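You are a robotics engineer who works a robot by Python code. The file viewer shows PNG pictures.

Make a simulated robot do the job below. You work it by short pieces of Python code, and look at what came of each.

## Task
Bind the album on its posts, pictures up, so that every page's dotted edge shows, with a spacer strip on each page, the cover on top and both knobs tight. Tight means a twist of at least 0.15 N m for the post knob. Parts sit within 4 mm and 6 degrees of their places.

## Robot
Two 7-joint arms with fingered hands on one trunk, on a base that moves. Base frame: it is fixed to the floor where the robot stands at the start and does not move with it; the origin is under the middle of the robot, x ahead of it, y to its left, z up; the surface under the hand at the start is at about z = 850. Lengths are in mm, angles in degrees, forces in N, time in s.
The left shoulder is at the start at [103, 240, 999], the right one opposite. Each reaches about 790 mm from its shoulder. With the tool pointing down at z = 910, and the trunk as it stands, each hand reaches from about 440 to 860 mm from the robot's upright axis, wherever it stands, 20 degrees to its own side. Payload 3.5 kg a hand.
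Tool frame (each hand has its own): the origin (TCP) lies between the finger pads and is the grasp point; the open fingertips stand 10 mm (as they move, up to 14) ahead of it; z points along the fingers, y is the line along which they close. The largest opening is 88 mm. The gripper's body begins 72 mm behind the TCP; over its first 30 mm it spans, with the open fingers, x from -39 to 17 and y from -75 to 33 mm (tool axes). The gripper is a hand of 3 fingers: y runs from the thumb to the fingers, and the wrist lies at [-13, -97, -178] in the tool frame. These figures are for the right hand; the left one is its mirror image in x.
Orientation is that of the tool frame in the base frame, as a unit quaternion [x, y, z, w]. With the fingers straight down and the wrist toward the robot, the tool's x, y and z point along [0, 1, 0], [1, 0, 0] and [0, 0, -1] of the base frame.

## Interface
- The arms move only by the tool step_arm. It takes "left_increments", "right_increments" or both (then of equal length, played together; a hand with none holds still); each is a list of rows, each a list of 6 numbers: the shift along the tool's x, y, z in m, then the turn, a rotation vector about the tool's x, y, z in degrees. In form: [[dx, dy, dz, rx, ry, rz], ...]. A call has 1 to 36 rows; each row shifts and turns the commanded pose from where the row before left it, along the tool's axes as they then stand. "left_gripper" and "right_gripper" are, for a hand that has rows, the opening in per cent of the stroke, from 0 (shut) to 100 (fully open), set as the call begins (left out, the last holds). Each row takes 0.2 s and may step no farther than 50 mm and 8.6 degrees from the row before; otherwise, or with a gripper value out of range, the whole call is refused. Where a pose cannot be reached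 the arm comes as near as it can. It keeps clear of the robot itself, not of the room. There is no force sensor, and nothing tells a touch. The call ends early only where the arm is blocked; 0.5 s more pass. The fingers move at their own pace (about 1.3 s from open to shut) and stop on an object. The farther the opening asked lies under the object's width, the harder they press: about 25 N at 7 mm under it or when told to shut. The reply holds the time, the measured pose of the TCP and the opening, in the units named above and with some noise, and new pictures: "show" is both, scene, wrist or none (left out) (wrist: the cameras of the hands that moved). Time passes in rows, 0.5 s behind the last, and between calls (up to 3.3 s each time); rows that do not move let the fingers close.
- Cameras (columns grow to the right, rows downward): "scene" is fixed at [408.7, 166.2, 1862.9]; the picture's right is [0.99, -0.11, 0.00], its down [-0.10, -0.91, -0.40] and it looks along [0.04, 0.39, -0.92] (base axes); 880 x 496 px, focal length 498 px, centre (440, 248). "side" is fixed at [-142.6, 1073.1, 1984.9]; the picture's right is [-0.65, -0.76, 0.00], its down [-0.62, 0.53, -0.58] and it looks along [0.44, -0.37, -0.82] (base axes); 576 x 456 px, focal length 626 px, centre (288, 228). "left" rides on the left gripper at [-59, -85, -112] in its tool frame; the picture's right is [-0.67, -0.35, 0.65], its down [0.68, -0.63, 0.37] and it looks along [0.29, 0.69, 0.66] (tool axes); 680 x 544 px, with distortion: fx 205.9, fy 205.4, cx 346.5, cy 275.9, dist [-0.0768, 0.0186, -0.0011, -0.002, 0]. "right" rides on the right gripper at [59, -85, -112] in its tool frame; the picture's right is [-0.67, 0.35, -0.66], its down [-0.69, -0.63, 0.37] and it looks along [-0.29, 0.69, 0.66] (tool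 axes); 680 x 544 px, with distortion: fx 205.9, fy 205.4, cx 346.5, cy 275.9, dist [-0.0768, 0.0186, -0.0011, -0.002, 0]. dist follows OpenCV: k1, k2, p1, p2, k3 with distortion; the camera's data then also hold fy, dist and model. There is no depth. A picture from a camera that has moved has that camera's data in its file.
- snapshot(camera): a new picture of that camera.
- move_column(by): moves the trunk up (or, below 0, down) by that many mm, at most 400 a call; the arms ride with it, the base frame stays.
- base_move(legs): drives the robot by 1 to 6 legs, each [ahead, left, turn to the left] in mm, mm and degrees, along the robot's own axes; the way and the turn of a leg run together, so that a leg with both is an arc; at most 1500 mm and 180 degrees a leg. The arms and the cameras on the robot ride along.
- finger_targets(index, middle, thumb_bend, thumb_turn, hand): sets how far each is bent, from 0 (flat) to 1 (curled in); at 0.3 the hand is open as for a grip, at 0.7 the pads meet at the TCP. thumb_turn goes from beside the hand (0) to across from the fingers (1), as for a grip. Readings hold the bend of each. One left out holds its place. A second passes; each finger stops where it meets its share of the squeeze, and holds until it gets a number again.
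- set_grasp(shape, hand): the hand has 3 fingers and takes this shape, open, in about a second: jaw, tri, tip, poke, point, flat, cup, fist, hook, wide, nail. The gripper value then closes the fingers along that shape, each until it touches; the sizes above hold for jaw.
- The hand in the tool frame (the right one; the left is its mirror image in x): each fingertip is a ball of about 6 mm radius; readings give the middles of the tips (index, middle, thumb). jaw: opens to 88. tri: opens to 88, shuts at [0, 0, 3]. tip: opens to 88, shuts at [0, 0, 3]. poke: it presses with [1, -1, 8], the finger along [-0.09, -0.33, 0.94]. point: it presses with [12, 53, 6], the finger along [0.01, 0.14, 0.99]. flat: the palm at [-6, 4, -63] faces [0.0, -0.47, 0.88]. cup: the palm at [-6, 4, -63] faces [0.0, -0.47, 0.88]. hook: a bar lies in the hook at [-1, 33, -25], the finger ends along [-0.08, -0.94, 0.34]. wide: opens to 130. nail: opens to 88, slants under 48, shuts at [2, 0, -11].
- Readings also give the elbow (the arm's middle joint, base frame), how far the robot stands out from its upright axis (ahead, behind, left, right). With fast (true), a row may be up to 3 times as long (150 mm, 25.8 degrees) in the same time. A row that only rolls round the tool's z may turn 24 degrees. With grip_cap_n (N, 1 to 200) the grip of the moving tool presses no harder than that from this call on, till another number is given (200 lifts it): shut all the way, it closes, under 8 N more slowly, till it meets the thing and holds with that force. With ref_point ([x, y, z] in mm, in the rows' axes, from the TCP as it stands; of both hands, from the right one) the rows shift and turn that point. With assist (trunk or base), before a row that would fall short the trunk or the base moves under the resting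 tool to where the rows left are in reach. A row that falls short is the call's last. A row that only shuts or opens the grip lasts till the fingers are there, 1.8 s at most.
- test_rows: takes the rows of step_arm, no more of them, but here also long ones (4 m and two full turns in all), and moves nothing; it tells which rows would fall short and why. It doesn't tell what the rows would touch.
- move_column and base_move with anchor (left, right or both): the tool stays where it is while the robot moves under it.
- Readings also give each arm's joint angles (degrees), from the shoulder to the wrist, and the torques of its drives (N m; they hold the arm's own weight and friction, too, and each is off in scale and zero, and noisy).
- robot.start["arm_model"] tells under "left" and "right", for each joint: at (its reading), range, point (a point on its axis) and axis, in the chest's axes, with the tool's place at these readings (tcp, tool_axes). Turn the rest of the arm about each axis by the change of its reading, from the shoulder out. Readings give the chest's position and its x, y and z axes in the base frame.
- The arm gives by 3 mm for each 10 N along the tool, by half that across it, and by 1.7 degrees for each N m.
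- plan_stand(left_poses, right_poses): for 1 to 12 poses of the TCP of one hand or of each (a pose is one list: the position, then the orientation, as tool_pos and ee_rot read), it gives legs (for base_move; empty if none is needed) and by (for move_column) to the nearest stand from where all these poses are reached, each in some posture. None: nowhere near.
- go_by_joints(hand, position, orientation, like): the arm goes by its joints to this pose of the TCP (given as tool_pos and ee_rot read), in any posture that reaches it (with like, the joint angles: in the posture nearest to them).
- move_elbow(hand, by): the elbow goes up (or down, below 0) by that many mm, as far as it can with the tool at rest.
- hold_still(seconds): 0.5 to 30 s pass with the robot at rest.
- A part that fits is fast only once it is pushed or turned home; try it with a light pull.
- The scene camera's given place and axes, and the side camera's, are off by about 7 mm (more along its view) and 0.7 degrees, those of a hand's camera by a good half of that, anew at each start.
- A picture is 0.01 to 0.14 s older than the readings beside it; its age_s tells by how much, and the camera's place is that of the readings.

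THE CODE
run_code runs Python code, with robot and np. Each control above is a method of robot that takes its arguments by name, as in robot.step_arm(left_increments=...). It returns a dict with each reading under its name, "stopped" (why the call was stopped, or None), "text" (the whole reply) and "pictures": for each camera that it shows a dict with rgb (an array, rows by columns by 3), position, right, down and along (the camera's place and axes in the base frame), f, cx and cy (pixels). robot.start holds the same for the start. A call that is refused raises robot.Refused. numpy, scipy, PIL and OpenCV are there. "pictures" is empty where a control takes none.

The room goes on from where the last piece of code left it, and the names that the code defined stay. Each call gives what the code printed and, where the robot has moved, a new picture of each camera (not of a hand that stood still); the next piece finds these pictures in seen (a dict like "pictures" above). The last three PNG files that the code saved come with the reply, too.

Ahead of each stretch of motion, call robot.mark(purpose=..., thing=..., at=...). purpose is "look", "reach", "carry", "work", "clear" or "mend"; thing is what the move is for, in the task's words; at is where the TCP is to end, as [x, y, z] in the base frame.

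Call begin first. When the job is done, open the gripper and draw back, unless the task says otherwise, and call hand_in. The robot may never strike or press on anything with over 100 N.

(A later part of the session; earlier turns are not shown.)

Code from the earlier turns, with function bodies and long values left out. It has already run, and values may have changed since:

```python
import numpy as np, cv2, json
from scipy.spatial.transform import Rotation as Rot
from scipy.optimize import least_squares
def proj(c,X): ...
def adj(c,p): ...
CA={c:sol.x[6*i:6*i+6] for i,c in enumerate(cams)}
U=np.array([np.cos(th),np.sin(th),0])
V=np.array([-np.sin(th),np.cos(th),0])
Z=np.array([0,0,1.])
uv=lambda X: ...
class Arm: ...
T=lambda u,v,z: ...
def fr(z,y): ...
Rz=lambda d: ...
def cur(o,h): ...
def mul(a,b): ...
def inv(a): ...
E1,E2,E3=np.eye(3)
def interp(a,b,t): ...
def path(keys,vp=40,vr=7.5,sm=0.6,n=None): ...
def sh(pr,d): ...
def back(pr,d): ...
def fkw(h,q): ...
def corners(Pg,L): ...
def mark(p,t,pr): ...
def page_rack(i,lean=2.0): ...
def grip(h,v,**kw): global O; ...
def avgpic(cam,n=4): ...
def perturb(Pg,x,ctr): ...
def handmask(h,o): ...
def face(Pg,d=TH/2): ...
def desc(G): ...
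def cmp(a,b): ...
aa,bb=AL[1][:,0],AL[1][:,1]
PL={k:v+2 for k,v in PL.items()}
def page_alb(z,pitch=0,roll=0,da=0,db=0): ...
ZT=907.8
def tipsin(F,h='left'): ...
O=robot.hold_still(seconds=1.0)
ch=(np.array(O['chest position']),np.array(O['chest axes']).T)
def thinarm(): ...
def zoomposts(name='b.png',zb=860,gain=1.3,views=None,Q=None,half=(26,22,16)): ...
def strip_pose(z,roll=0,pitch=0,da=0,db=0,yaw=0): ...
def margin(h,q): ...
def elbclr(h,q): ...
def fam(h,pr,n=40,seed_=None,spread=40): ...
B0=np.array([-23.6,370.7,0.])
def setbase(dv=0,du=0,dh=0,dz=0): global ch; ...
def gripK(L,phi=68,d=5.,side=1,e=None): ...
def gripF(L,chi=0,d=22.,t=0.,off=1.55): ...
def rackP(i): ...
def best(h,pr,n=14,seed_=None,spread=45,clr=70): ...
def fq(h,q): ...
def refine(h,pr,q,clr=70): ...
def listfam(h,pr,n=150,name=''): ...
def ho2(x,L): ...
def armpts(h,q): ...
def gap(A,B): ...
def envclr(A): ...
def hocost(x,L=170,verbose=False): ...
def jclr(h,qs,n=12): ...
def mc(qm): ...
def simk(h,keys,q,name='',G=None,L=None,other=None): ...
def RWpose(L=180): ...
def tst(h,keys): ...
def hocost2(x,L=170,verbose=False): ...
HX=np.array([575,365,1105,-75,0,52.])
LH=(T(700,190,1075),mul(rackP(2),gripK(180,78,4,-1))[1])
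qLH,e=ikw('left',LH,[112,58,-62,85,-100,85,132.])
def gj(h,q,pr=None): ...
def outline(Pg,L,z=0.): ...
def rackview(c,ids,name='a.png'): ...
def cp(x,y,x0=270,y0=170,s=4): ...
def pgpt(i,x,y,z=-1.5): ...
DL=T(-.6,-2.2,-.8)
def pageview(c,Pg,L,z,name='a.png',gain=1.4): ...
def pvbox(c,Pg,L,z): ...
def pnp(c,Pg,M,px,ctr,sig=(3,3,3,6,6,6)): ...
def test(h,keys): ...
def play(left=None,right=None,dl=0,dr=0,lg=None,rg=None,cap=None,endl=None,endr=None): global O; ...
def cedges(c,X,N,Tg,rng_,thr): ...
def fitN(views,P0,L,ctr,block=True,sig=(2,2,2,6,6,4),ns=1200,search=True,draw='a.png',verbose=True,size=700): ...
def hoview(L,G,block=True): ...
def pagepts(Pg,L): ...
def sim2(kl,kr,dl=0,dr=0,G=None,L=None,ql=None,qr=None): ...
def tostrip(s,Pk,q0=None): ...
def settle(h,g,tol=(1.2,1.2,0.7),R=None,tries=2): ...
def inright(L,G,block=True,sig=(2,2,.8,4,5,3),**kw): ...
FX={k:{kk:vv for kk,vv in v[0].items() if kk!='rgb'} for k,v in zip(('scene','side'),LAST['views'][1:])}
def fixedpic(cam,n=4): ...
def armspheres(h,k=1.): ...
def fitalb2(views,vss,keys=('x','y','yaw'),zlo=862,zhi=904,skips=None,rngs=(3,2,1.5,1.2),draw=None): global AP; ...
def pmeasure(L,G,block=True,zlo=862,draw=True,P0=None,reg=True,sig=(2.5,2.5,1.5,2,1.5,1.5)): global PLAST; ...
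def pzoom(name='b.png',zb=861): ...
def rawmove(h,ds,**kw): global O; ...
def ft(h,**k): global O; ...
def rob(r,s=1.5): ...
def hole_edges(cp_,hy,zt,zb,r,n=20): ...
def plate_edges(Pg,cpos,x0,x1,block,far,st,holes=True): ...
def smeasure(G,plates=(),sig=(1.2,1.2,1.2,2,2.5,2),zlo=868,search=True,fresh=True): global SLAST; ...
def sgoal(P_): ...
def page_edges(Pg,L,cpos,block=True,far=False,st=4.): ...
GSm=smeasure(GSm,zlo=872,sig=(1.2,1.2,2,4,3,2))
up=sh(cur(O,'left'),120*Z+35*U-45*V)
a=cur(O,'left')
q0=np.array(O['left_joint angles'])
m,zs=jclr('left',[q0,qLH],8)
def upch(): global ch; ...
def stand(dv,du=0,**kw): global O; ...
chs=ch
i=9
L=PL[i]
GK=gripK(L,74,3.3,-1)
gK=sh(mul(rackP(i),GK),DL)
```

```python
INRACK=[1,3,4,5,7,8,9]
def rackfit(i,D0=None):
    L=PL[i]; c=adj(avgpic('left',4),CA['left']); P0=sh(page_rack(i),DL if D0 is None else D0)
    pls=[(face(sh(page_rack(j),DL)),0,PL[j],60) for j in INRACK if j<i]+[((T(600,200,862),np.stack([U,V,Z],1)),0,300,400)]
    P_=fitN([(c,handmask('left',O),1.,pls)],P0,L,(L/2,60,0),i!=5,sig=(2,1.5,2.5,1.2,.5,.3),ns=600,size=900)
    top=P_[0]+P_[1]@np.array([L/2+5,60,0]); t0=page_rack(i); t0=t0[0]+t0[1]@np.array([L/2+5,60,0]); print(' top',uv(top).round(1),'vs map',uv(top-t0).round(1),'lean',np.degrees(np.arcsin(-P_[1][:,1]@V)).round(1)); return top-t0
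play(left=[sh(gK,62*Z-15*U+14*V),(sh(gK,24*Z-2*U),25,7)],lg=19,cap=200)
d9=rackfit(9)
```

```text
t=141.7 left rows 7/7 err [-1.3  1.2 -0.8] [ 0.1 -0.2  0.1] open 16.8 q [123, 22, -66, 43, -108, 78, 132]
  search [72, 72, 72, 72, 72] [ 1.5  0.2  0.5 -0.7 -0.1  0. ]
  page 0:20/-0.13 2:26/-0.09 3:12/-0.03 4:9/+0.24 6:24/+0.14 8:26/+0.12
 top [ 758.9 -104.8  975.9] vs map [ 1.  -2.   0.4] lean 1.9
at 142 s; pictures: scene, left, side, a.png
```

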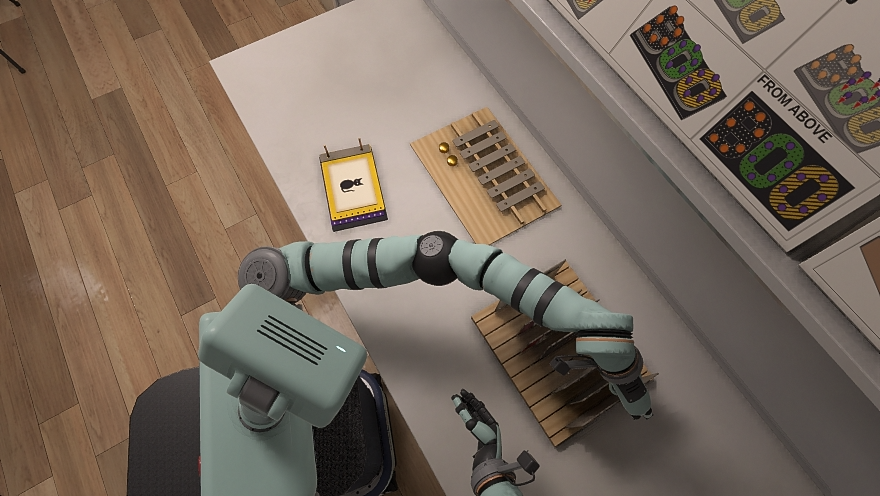

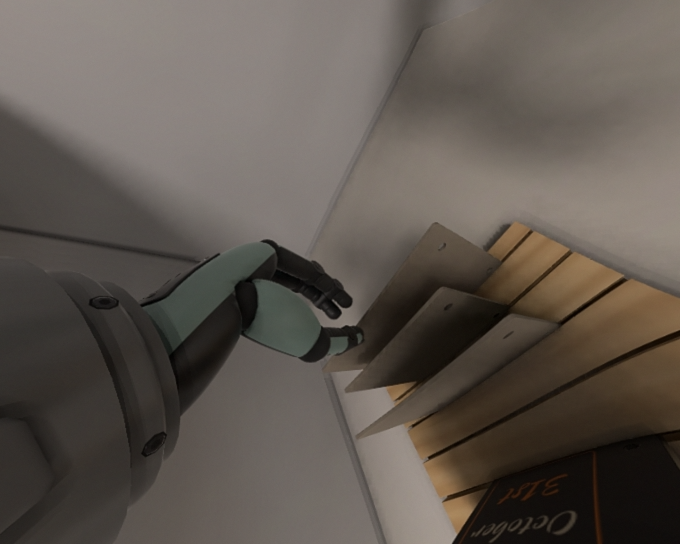

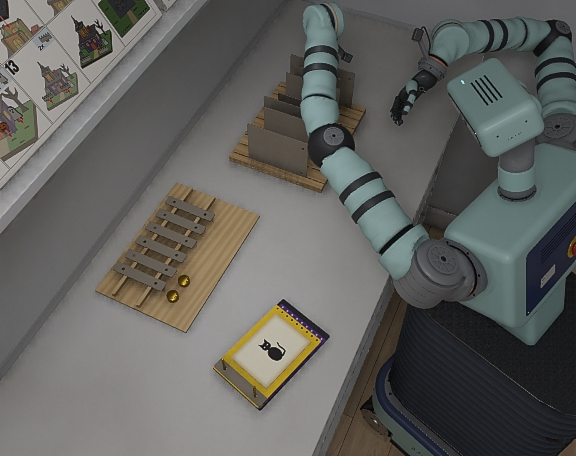

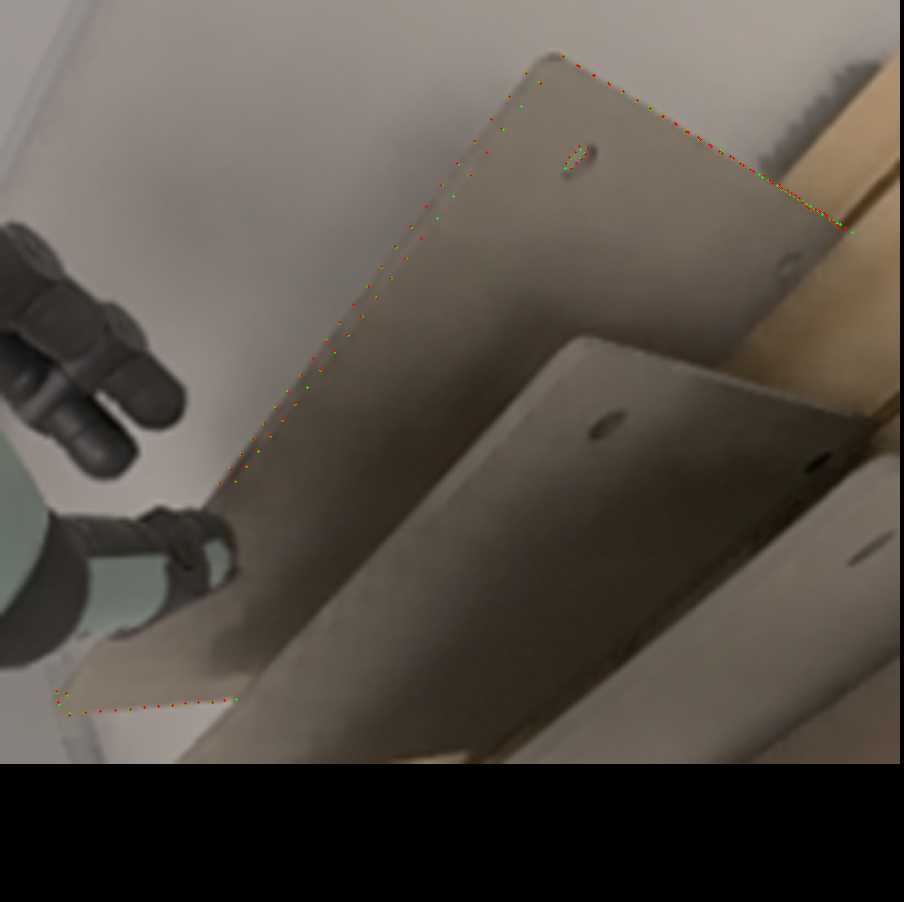

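```python
def inleft(i,G,sig=(2,1.5,1.5,6,6,3),draw='a.png'):
    L=PL[i]; c=adj(avgpic('left',3),CA['left']); tp=cur(O,'left'); pls=[(face(sh(page_rack(j),DL)),0,PL[j],60) for j in INRACK if j<i]
    P_=fitN([(c,handmask('left',O),1.,pls)],mul(tp,inv(G)),L,G[0],i!=5,sig=sig,size=800,draw=draw); Gn=mul(inv(P_),tp); print(' in left',desc(Gn),[uv(x).round().astype(int).tolist() for x in corners(P_,L)]); return Gn
def pick(i,d,GK):
    g=sh(mul(rackP(i),GK),d); play(left=[(sh(g,-.5*Z),12,5)]); settle('left',g,tol=(4,2.5,.9),tries=1); grip('left',0); a=cur(O,'left'); print('  depth',(g[0]-a[0])[2].round(1))
    mark('carry','page',mul(ho2(HX,PL[i]),GK)); play(left=[(sh(a,24*Z+1*V),12,5)]); print(O['left_fingertips']); INRACK.remove(i); return inleft(i,GK)
GK=gripK(170,74,3.6,-1); d9[2]=0; GKm=pick(9,d9,GK)
```

```text
t=142.7 left rows 4/4 err [1.6 0.4 1.5] [-0.1  0.4 -0.1] open 16.9 q [121, 22, -67, 45, -108, 75, 134]
t=143.2 None moved [-1.92 -0.1  -1.9 ] at [ 758.58 -103.38  971.  ] open 16.9 [[-4.7, 13.7, 2.3], [8.9, 13.7, 3.0], [0.1, -14.8, 2.2]]
t=144.6 None [ 758.5  -103.56  971.3 ] open 0.4 [[-4.2, 3.1, 2.0], [6.8, 3.8, 2.8], [-0.1, -5.4, 1.5]] [0.71, 0.71, 0.7, 1.0]
  depth 0.6
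t=146.3 left rows 4/4 err [ 0.4 -0.8 -0.3] [0.1 0.  0. ] open 0.3 q [123, 22, -66, 42, -107, 77, 131]
[[-5.1, 3.5, 2.9], [7.1, 3.5, 2.9], [-0.1, -5.4, 1.5]]
  search [87, 86, 86, 85, 84] [-1.8  0.5  0.6  6.9  1.8  1.4]
  page 0:22/-0.52 1:7/-0.11 2:28/-0.06 3:14/-0.08 4:14/+0.30 5:6/-0.13 6:24/+0.23
 in left pos [91.7 54.6  0.7] z_tool [ 0.25 -0.96  0.11] y_tool [-0.02  0.11  0.99] [[670, -93, 879], [840, -88, 883], [837, -101, 1003], [667, -105, 998]]
at 146 s; pictures: scene, left, side, a.png
```

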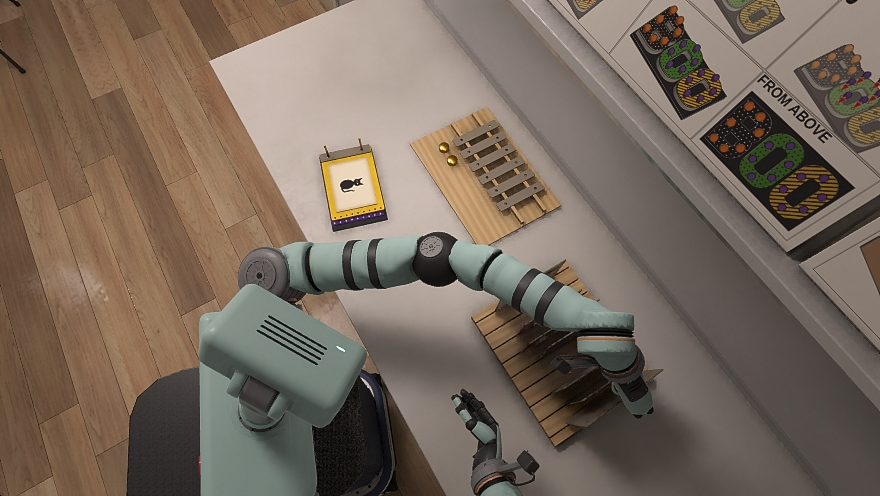

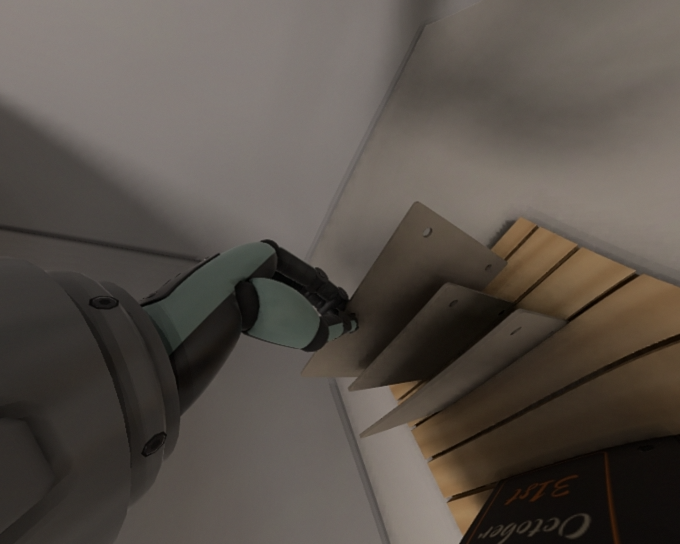

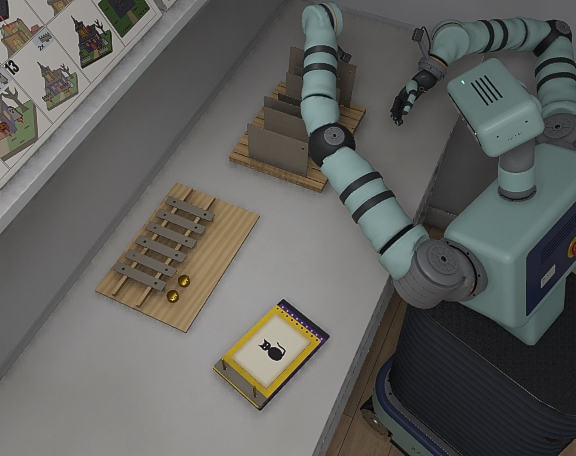

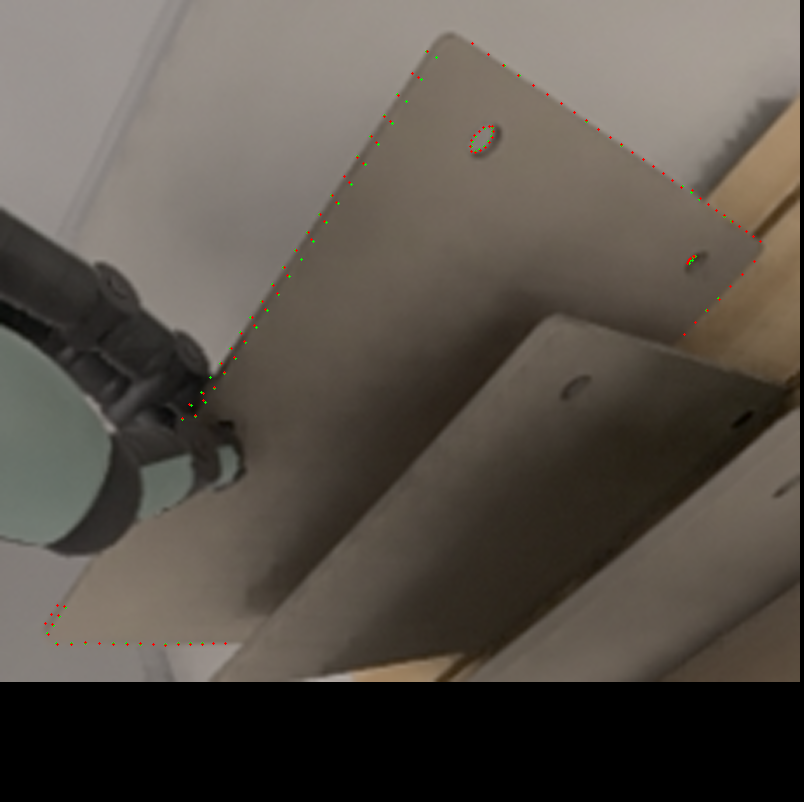

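```python
def carry2ho(i,GKm,d,dv=0,dsag=None):
    L=PL[i]; Pv=sh(rackP(i),d); H_=sh(ho2(HX,L),dv*V); hl=mul(H_,GKm)
    kl=[(mul(sh(Pv,70*Z-12*U+1*V),GKm),28,5),mul(sh(Pv,138*Z-42*U+2*V),GKm),mul(sh(Pv,165*Z-70*U+50*V),GKm),hl]
    ds=7.5*L/180 if dsag is None else dsag; Pe=perturb(H_,np.array([0,0,0,ds,0,0.]),GKm[0]); pre=back(mul(Pe,gripF(L)),58)
    n=len(path([cur(O,'left')]+kl))-1; sim2(kl,[pre],0,n-2)
    cz=np.array([[uv(x) for x in corners(mul(p,inv(GKm)),L)] for p in path([cur(O,'left')]+kl)]); print(' lowest corner',cz[:,:,2].min(1).round().tolist())
    return kl,pre,mul(inv(Pe),hl)
dv=-128.4; kl,pre,Ge=carry2ho(9,GKm,d9,dv); ok=test('left',kl)
if ok:
    play(left=kl,right=[pre],dr=-2,rg=30); stand(0)
    GKm=inleft(9,Ge,sig=(2,1.5,1.5,6,6,3)); Pk=mul(cur(O,'left'),inv(GKm)); pageview(adj(avgpic('right',3),CA['right']),Pk,170,1.5,'b.png',gain=1.1)
```

```text
gap [101, 100, 98, 93, 95, 110, 112, 122, 133, 143, 156, 169, 173, 179, 189, 201, 215, 229, 220, 186, 150, 121, 107]
err 0 margins 34 20 J4min 42 [84, 57, -18, 78, -48, 123, 79] m41 [105, 52, -51, 97, -69, 63, -99] m47
 lowest corner [879.0, 891.0, 916.0, 948.0, 980.0, 1004.0, 1016.0, 1017.0, 1016.0, 1016.0, 1017.0, 1019.0, 1022.0, 1027.0, 1033.0, 1039.0, 1047.0, 1055.0, 1064.0, 1068.0]
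left every row is in reach
t=151.8 left rows 19/22 err [-0.1  2.2 -0.9] [-0.1 -0.1  0.1] open 0.3 q [83, 56, -17, 80, -48, 121, 81]
t=151.8 right rows 5/22 err [ 0.6  2.3 -0.6] [ 0.   0.1 -0.2] open 24.9 q [104, 53, -50, 99, -70, 63, -98]
t=153.7 None base [0.1 5.5 0. ] 5.3 fk check [[-1.0, 6.0, 2.0], [-2.0, -4.0, 2.0]]
  search [143, 143, 143, 143, 143] [ 2.9 -0.4  2.3 -3.7  7.7  1.8]
  page 0:28/-0.07 1:41/+0.05 2:28/+0.07 3:25/+0.01 4:13/+0.30 5:10/+0.37 6:18/+0.23
 in left pos [89.4 55.  -2.1] z_tool [ 0.19 -0.96  0.21] y_tool [-0.14  0.18  0.97] [[502, 426, 1069], [565, 269, 1057], [650, 297, 1137], [587, 454, 1149]]
at 154 s; pictures: scene, right, left, side, a.png, b.png
```

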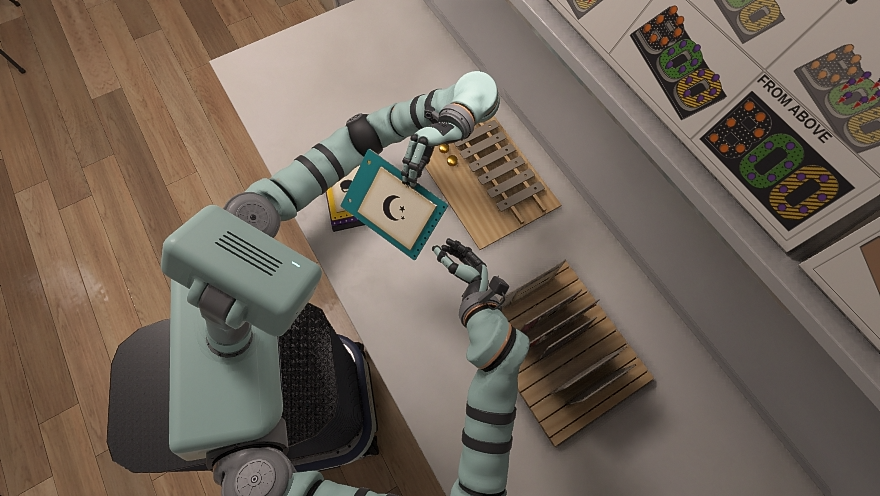

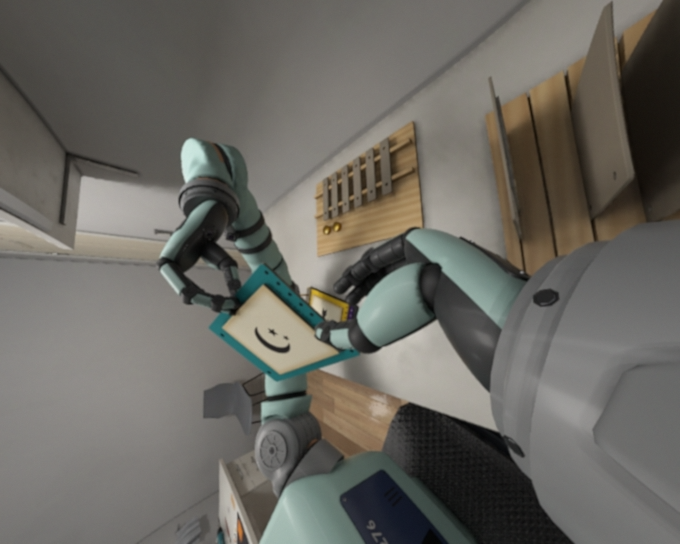

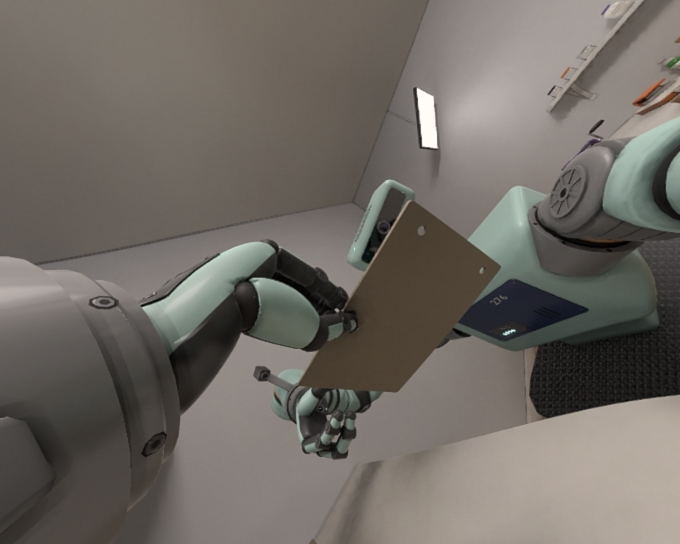

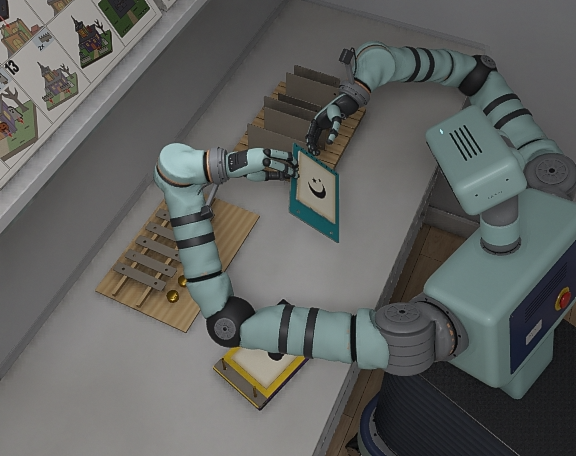

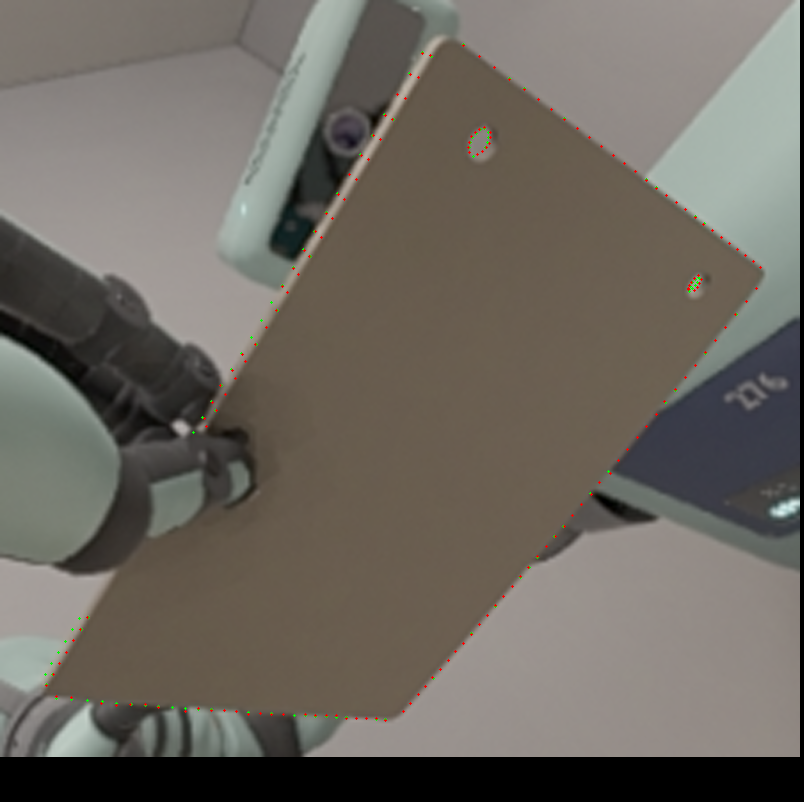

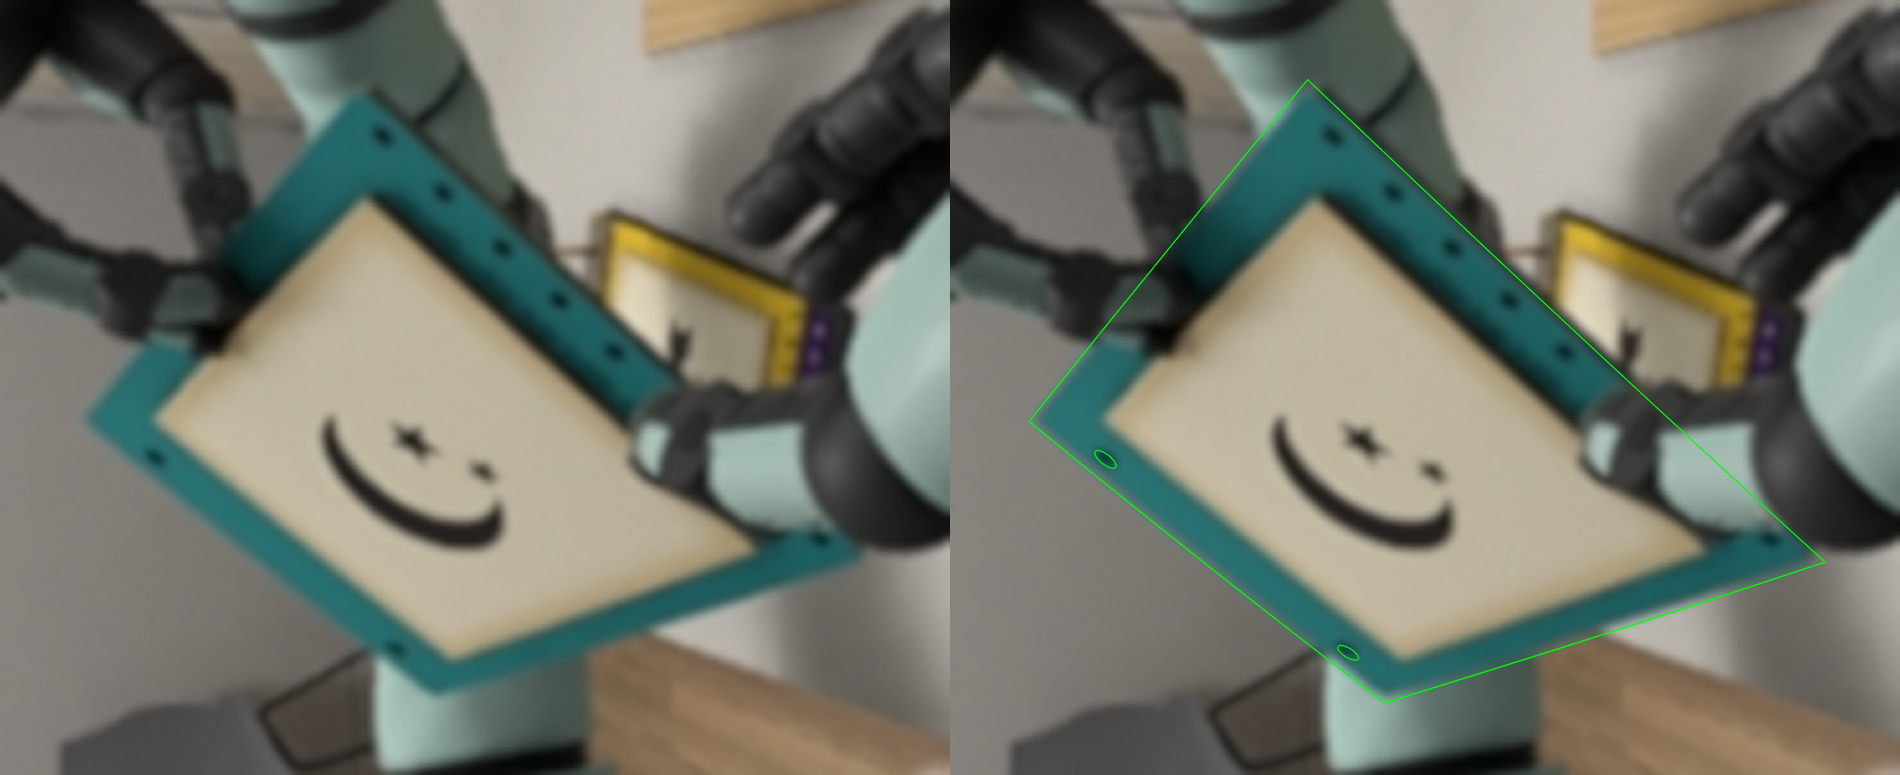

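```python
def gripF2(L,d=22.,tilt=10.,off=3.4,roll=0.):
    R=Rot.from_euler('x',roll,degrees=True).as_matrix()@Rot.from_euler('y',-tilt,degrees=True).as_matrix()@fr(-E1,-E3); return np.array([L-d,0,off]),R
def take(Pk,L,GF,nums=(.70,.70,.80)):
    gr=mul(Pk,GF); mark('reach','page',gr); play(right=[sh(gr,42*Pk[1][:,0]),(gr,18,5)]); print(tipsin(Pk,'right'))
    ft('right',index=nums[0],middle=nums[1],thumb_bend=nums[2]); print(tipsin(Pk,'right'))
L=170; GF=gripF2(L,roll=2); print(desc(GF)); take(Pk,L,GF)
```

```text
pos [148.    0.    3.4] z_tool [-0.98  0.01 -0.17] y_tool [ 0.17  0.03 -0.98]
t=154.8 right rows 4/4 err [ 1.3  1.  -2. ] [ 0.1 -0.2 -0.3] open 24.9 q [110, 48, -54, 101, -75, 59, -87]
[[146.4, 5.5, -18.6], [146.2, -8.1, -18.2], [141.3, -0.8, 20.4]]
t=156.0 None [[6.0, 12.3, 4.5], [-9.1, 12.0, 5.9], [3.1, 1.2, -0.4]] [0.61, 0.63, 0.74, 1.0]
[[145.0, 4.9, -10.7], [143.6, -10.2, -11.2], [147.9, 1.5, 1.0]]
at 156 s; pictures: scene, right, side
```

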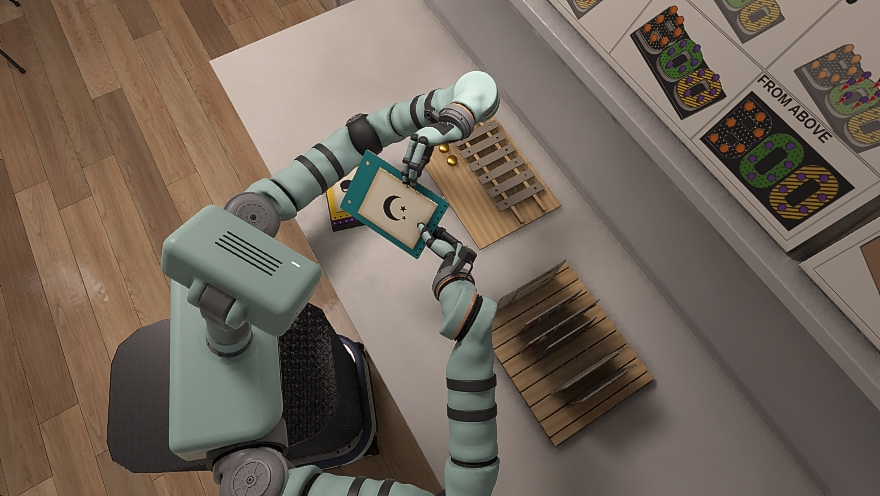

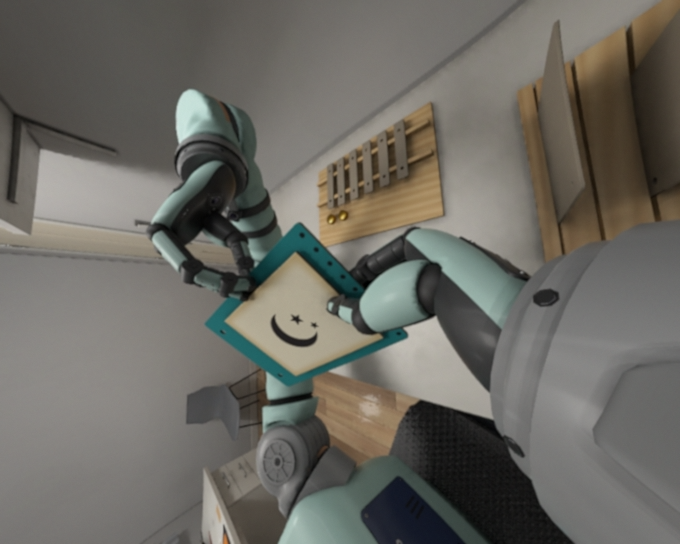

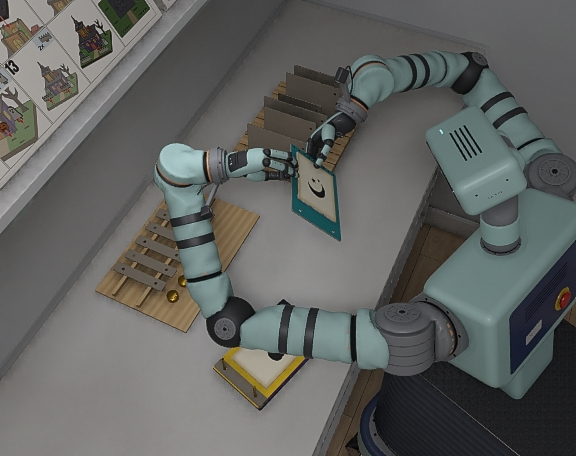

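```python
ft('right',index=.70,middle=.70,thumb_bend=.705); print(tipsin(Pk,'right'))
if min(O['right_bend'][:2])<.665: ft('right',index=.70,middle=.70); print(tipsin(Pk,'right'))
print(O['left_fingertips'])
```

```text
t=157.3 None [[5.3, 5.4, 3.1], [-9.6, 4.6, 2.9], [0.8, -8.9, 3.6]] [0.7, 0.7, 0.69, 1.0]
[[145.3, 4.5, -3.5], [145.5, -10.5, -3.3], [142.4, -0.6, 10.3]]
[[-5.3, 3.7, 2.5], [9.9, 4.5, 3.5], [0.5, -5.2, 0.9]]
at 157 s; pictures: scene, side
```

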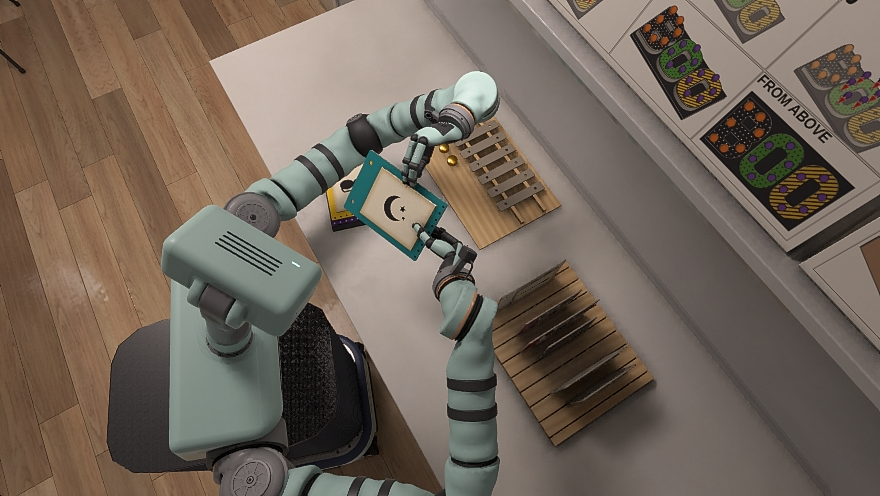

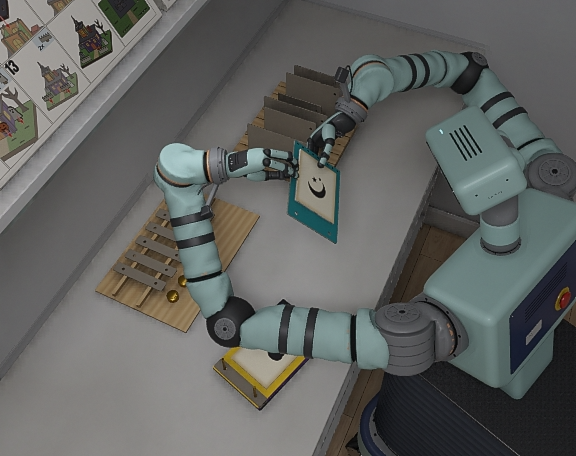

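```python
ft('right',thumb_bend=.80); print(tipsin(Pk,'right'))
if abs(O['right_fingertips'][0][1]-O['right_fingertips'][2][1])<13.6 and O['right_fingertips'][2][2]>-0.5:
    ks,gs=tostrip(7,Pk); mark('reach','spacer strip',gs); RC=(T(535,215,1050),interp(cur(O,'right'),mul(page_alb(ZT+14,3),GF),.35)[1])
    sim2(ks,[(RC,28,5)],0,1,GF,L)
    if test('left',ks+[gs]):
        grip('left',32); play(left=ks,right=[(RC,28,5)],dr=1); print(O['right_fingertips'])
        GFm=inright(L,GF,sig=(1.5,1.5,.8,4,6,3))
```

```text
t=158.2 None [[4.0, 10.4, 3.9], [-11.5, 9.6, 3.9], [2.4, -2.0, -0.3]] [0.65, 0.66, 0.7, 1.0]
[[145.3, 3.7, -8.7], [145.2, -11.8, -8.6], [147.3, 1.5, 4.1]]
gap [-5, -4, 14, 35, 54, 77, 100, 121, 130, 129, 129, 129, 128, 128, 128, 127, 126, 126]
err 0 margins 36 22 J4min 51 [95, 57, -51, 51, -101, 97, 93] m49 [102, 70, -52, 122, -73, 59, -69] m22
left every row is in reach
t=159.9 None [ 617.45  371.02 1137.9 ] open 29.8 [[-4.8, 19.1, 3.7], [8.5, 20.1, 2.1], [-0.6, -23.6, 2.2]] [0.58, 0.57, 0.55, 1.0]
t=164.5 left rows 17/17 err [1.3 0.3 2. ] [0.3 0.1 0.3] open 27.6 q [96, 58, -53, 52, -100, 96, 94]
t=164.5 right rows 6/17 err [-0.8  0.4  1.4] [-0.2  0.3  0.1] open 0.0 q [102, 70, -51, 123, -74, 59, -67]
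[[4.2, 12.3, 3.8], [-11.4, 5.8, 2.5], [4.6, 0.0, -0.1]]
  search [105, 97, 93, 93, 92] [  0.4   2.2   0.8 -22.8   0.6   2.6]
  page 0:41/+0.05 1:27/-0.09 2:28/-0.10 3:7/+0.23 4:4/-0.08 5:4/-0.06 9:8/-0.47 10:24/-0.71 11:9/+0.37 13:5/+0.13
 in right pos [147.8  -3.2   1.7] z_tool [-0.98  0.14 -0.16] y_tool [ 0.2   0.43 -0.88] [[146.8, 6.4, -7.8], [146.0, -10.5, -8.8], [148.1, 0.9, 3.8]]
at 165 s; pictures: scene, right, left, side, a.png
```

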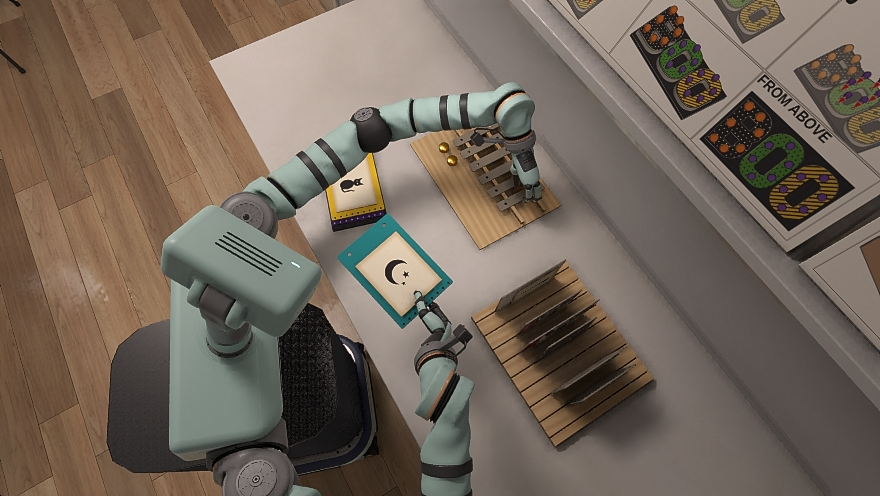

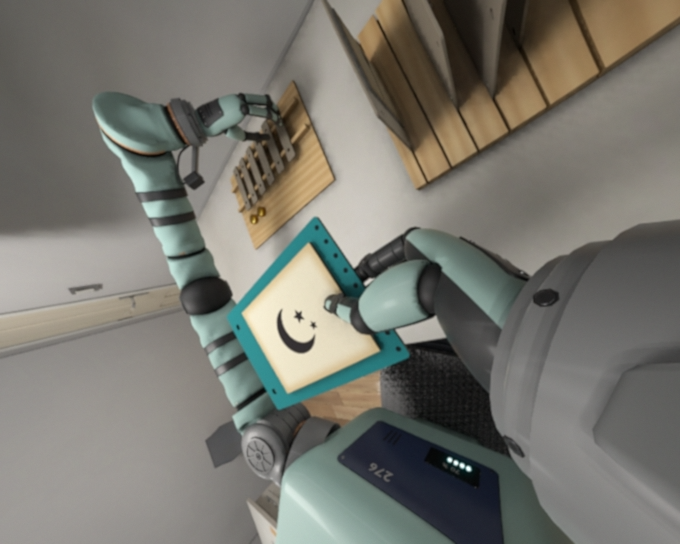

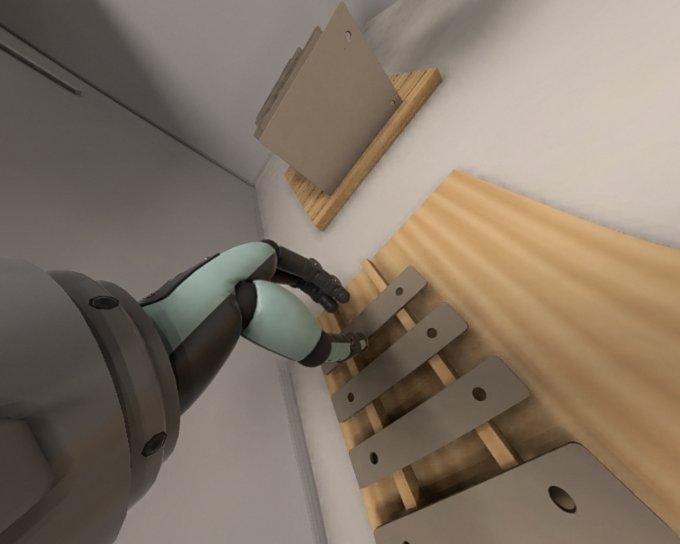

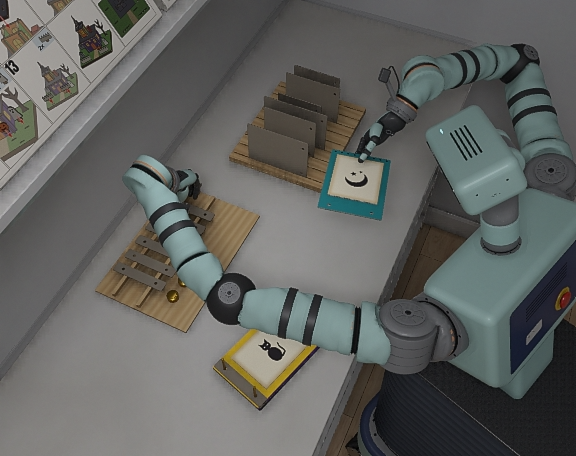

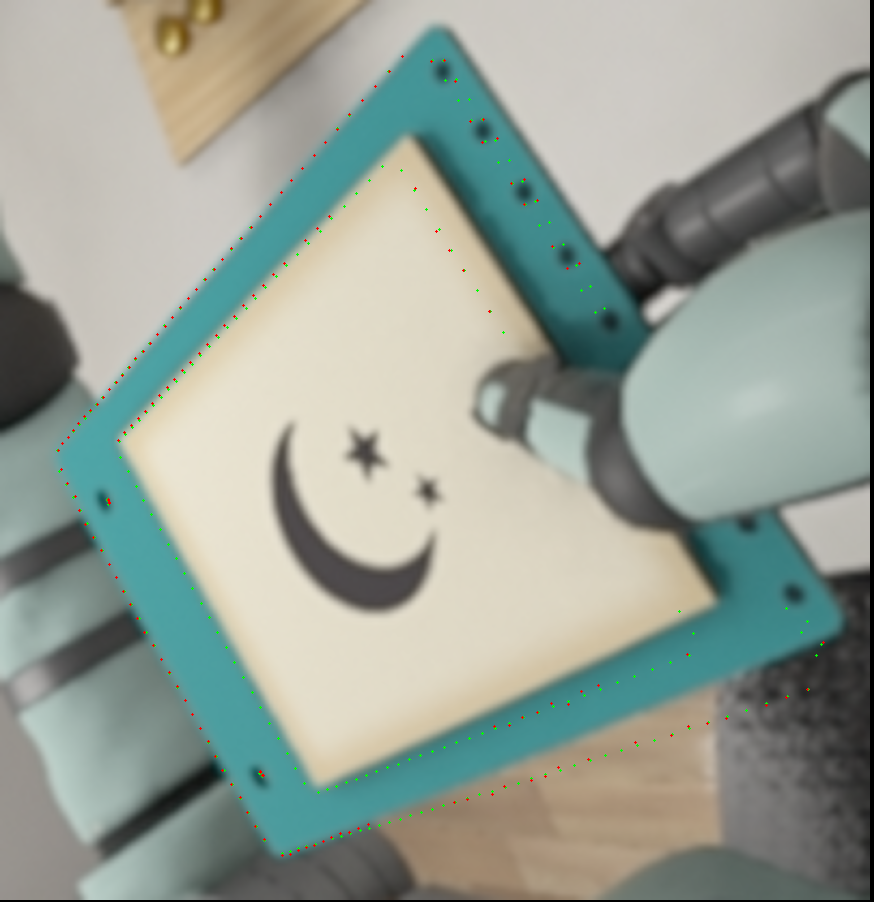

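```python
mark('mend','page (third longest)',cur(O,'right'))
ft('right',index=.705,middle=.695,thumb_bend=.735)
def inright3(L,G,block=True,sig=(2.5,2.5,2.5,9,7,4),ns=2500):
    tp=cur(O,'right'); sF=armspheres('left')+armspheres('right')
    P_=fitN([(adj(avgpic('right',3),CA['right']),handmask('right',O),.7)]+[(fixedpic(k,3),sF,1.) for k in('scene','side')],mul(tp,inv(G)),L,G[0],block,sig=sig,ns=ns); Gn=mul(inv(P_),tp); print(' in right',desc(Gn),tipsin(P_,'right')); return Gn
GFm=inright3(L,gripF2(L,roll=10))
```

```text
t=165.8 None [[5.7, 5.0, 3.9], [-10.5, 8.6, 4.5], [-4.1, -6.7, 1.5]] [0.68, 0.67, 0.69, 1.0]
  search [160, 157, 143, 142, 138] [ 4.5 -1.5 -2.2 16.4 10.  14.9]
  page 0:15/+0.11 1:9/+0.24 2:10/-0.11 3:9/+0.37 4:5/-0.43 9:8/-0.09 10:8/-0.69 11:6/+0.34 12:11/-0.28 13:5/-0.30
  page 1:25/-0.15 2:3/-0.59 5:1/+0.29 6:12/-0.08 9:1/+0.15 10:16/-0.14 11:10/-0.03 12:6/+0.11 13:8/-0.09
  page 1:41/-0.06 3:9/-0.01 4:5/+0.20 6:31/+0.00 8:6/+0.03 10:28/-0.11 11:29/+0.21 12:10/-0.06 13:6/-0.20
 in right pos [143.8   3.8   3.4] z_tool [-0.91  0.19 -0.37] y_tool [ 0.33 -0.19 -0.92] [[143.4, 9.1, -3.3], [140.0, -7.1, -5.1], [139.2, 1.4, 9.5]]
at 166 s; pictures: scene, side, a.png
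```

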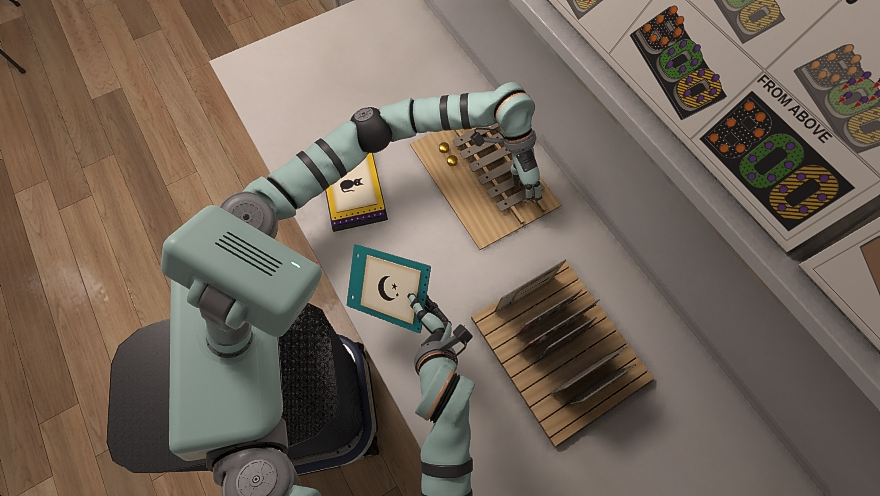

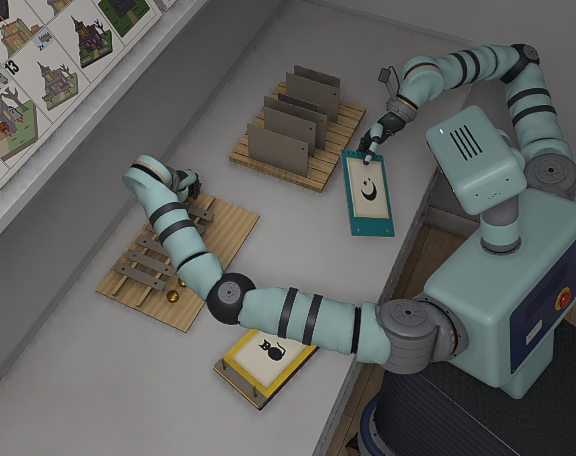

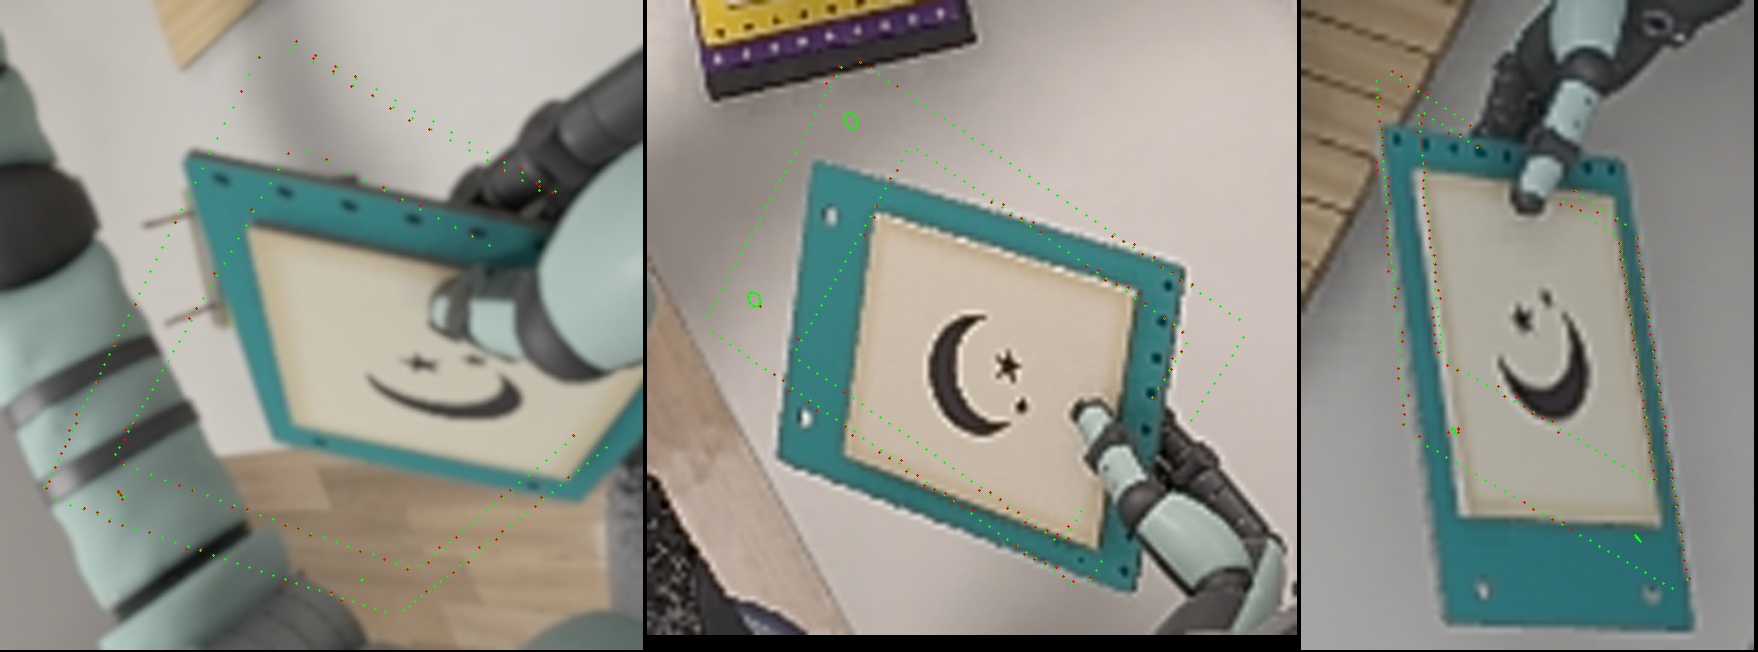

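```python
def pnp2(obs,P0,ctr):
    f=lambda x:np.concatenate([(proj(c,(lambda Q:Q[0]+np.array(M,float)@Q[1].T)(perturb(P0,x,ctr)))-np.array(px)).ravel() for c,M,px in obs]+[x/[10,10,10,60,60,60]])
    so=least_squares(f,np.zeros(6)); print(' pnp2',so.x.round(1),'rms',np.sqrt((so.fun[:-6]**2).mean()).round(2)); return perturb(P0,so.x,ctr)
Mc=[(0,60,0),(0,-60,0),(L,60,0),(L,-60,0)]
P_=pnp2([(FX['scene'],Mc,[(355,245),(346,305),(431,266),(421,334)]),(FX['side'],Mc,[(350,235),(395,236),(341,152),(383,157)])],mul(cur(O,'right'),inv(GF)),GF[0])
GFm=inright3(L,mul(inv(P_),cur(O,'right')),sig=(2,2,2,2,2,2),ns=600); Pn=mul(cur(O,'right'),inv(GFm)); print([uv(x).round().tolist() for x in corners(Pn,L)],uv(Pn[1][:,2]).round(2))
```

```text
pnp2 [  0.3  -4.6  -4.8  11.2 -10.5  35.4] rms 1.18
  search [503, 503, 503, 503, 497] [ 0.1  3.1  3.   1.2 -0.2  0.5]
  page 0:40/+0.07 1:17/+0.15 2:28/+0.21 3:16/-0.41 9:15/+0.58 10:29/-0.43 11:10/+0.29 12:23/-0.28 13:11/+0.13
  page 1:40/+0.04 2:28/-0.07 4:14/+0.21 5:12/+0.16 6:41/+0.22 9:10/+0.07 10:29/-0.50 11:29/+0.35 12:23/+0.21 13:6/-0.71
  page 1:41/+0.06 3:17/-0.31 4:12/-0.68 5:11/+0.32 6:38/+0.02 8:28/+0.04 10:29/+0.10 11:29/+0.25 12:23/-0.13 13:13/+0.18
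 in right pos [151.1   1.7   3.6] z_tool [-0.82  0.57 -0.07] y_tool [-0.07 -0.22 -0.97] [[150.8, 7.3, -2.8], [140.9, -6.0, -2.7], [148.1, 0.8, 11.0]]
[[428.0, 294.0, 956.0], [512.0, 162.0, 1023.0], [579.0, 238.0, 1087.0], [495.0, 370.0, 1021.0]] [-0.67 -0.05  0.74]
at 166 s; pictures: a.png
```

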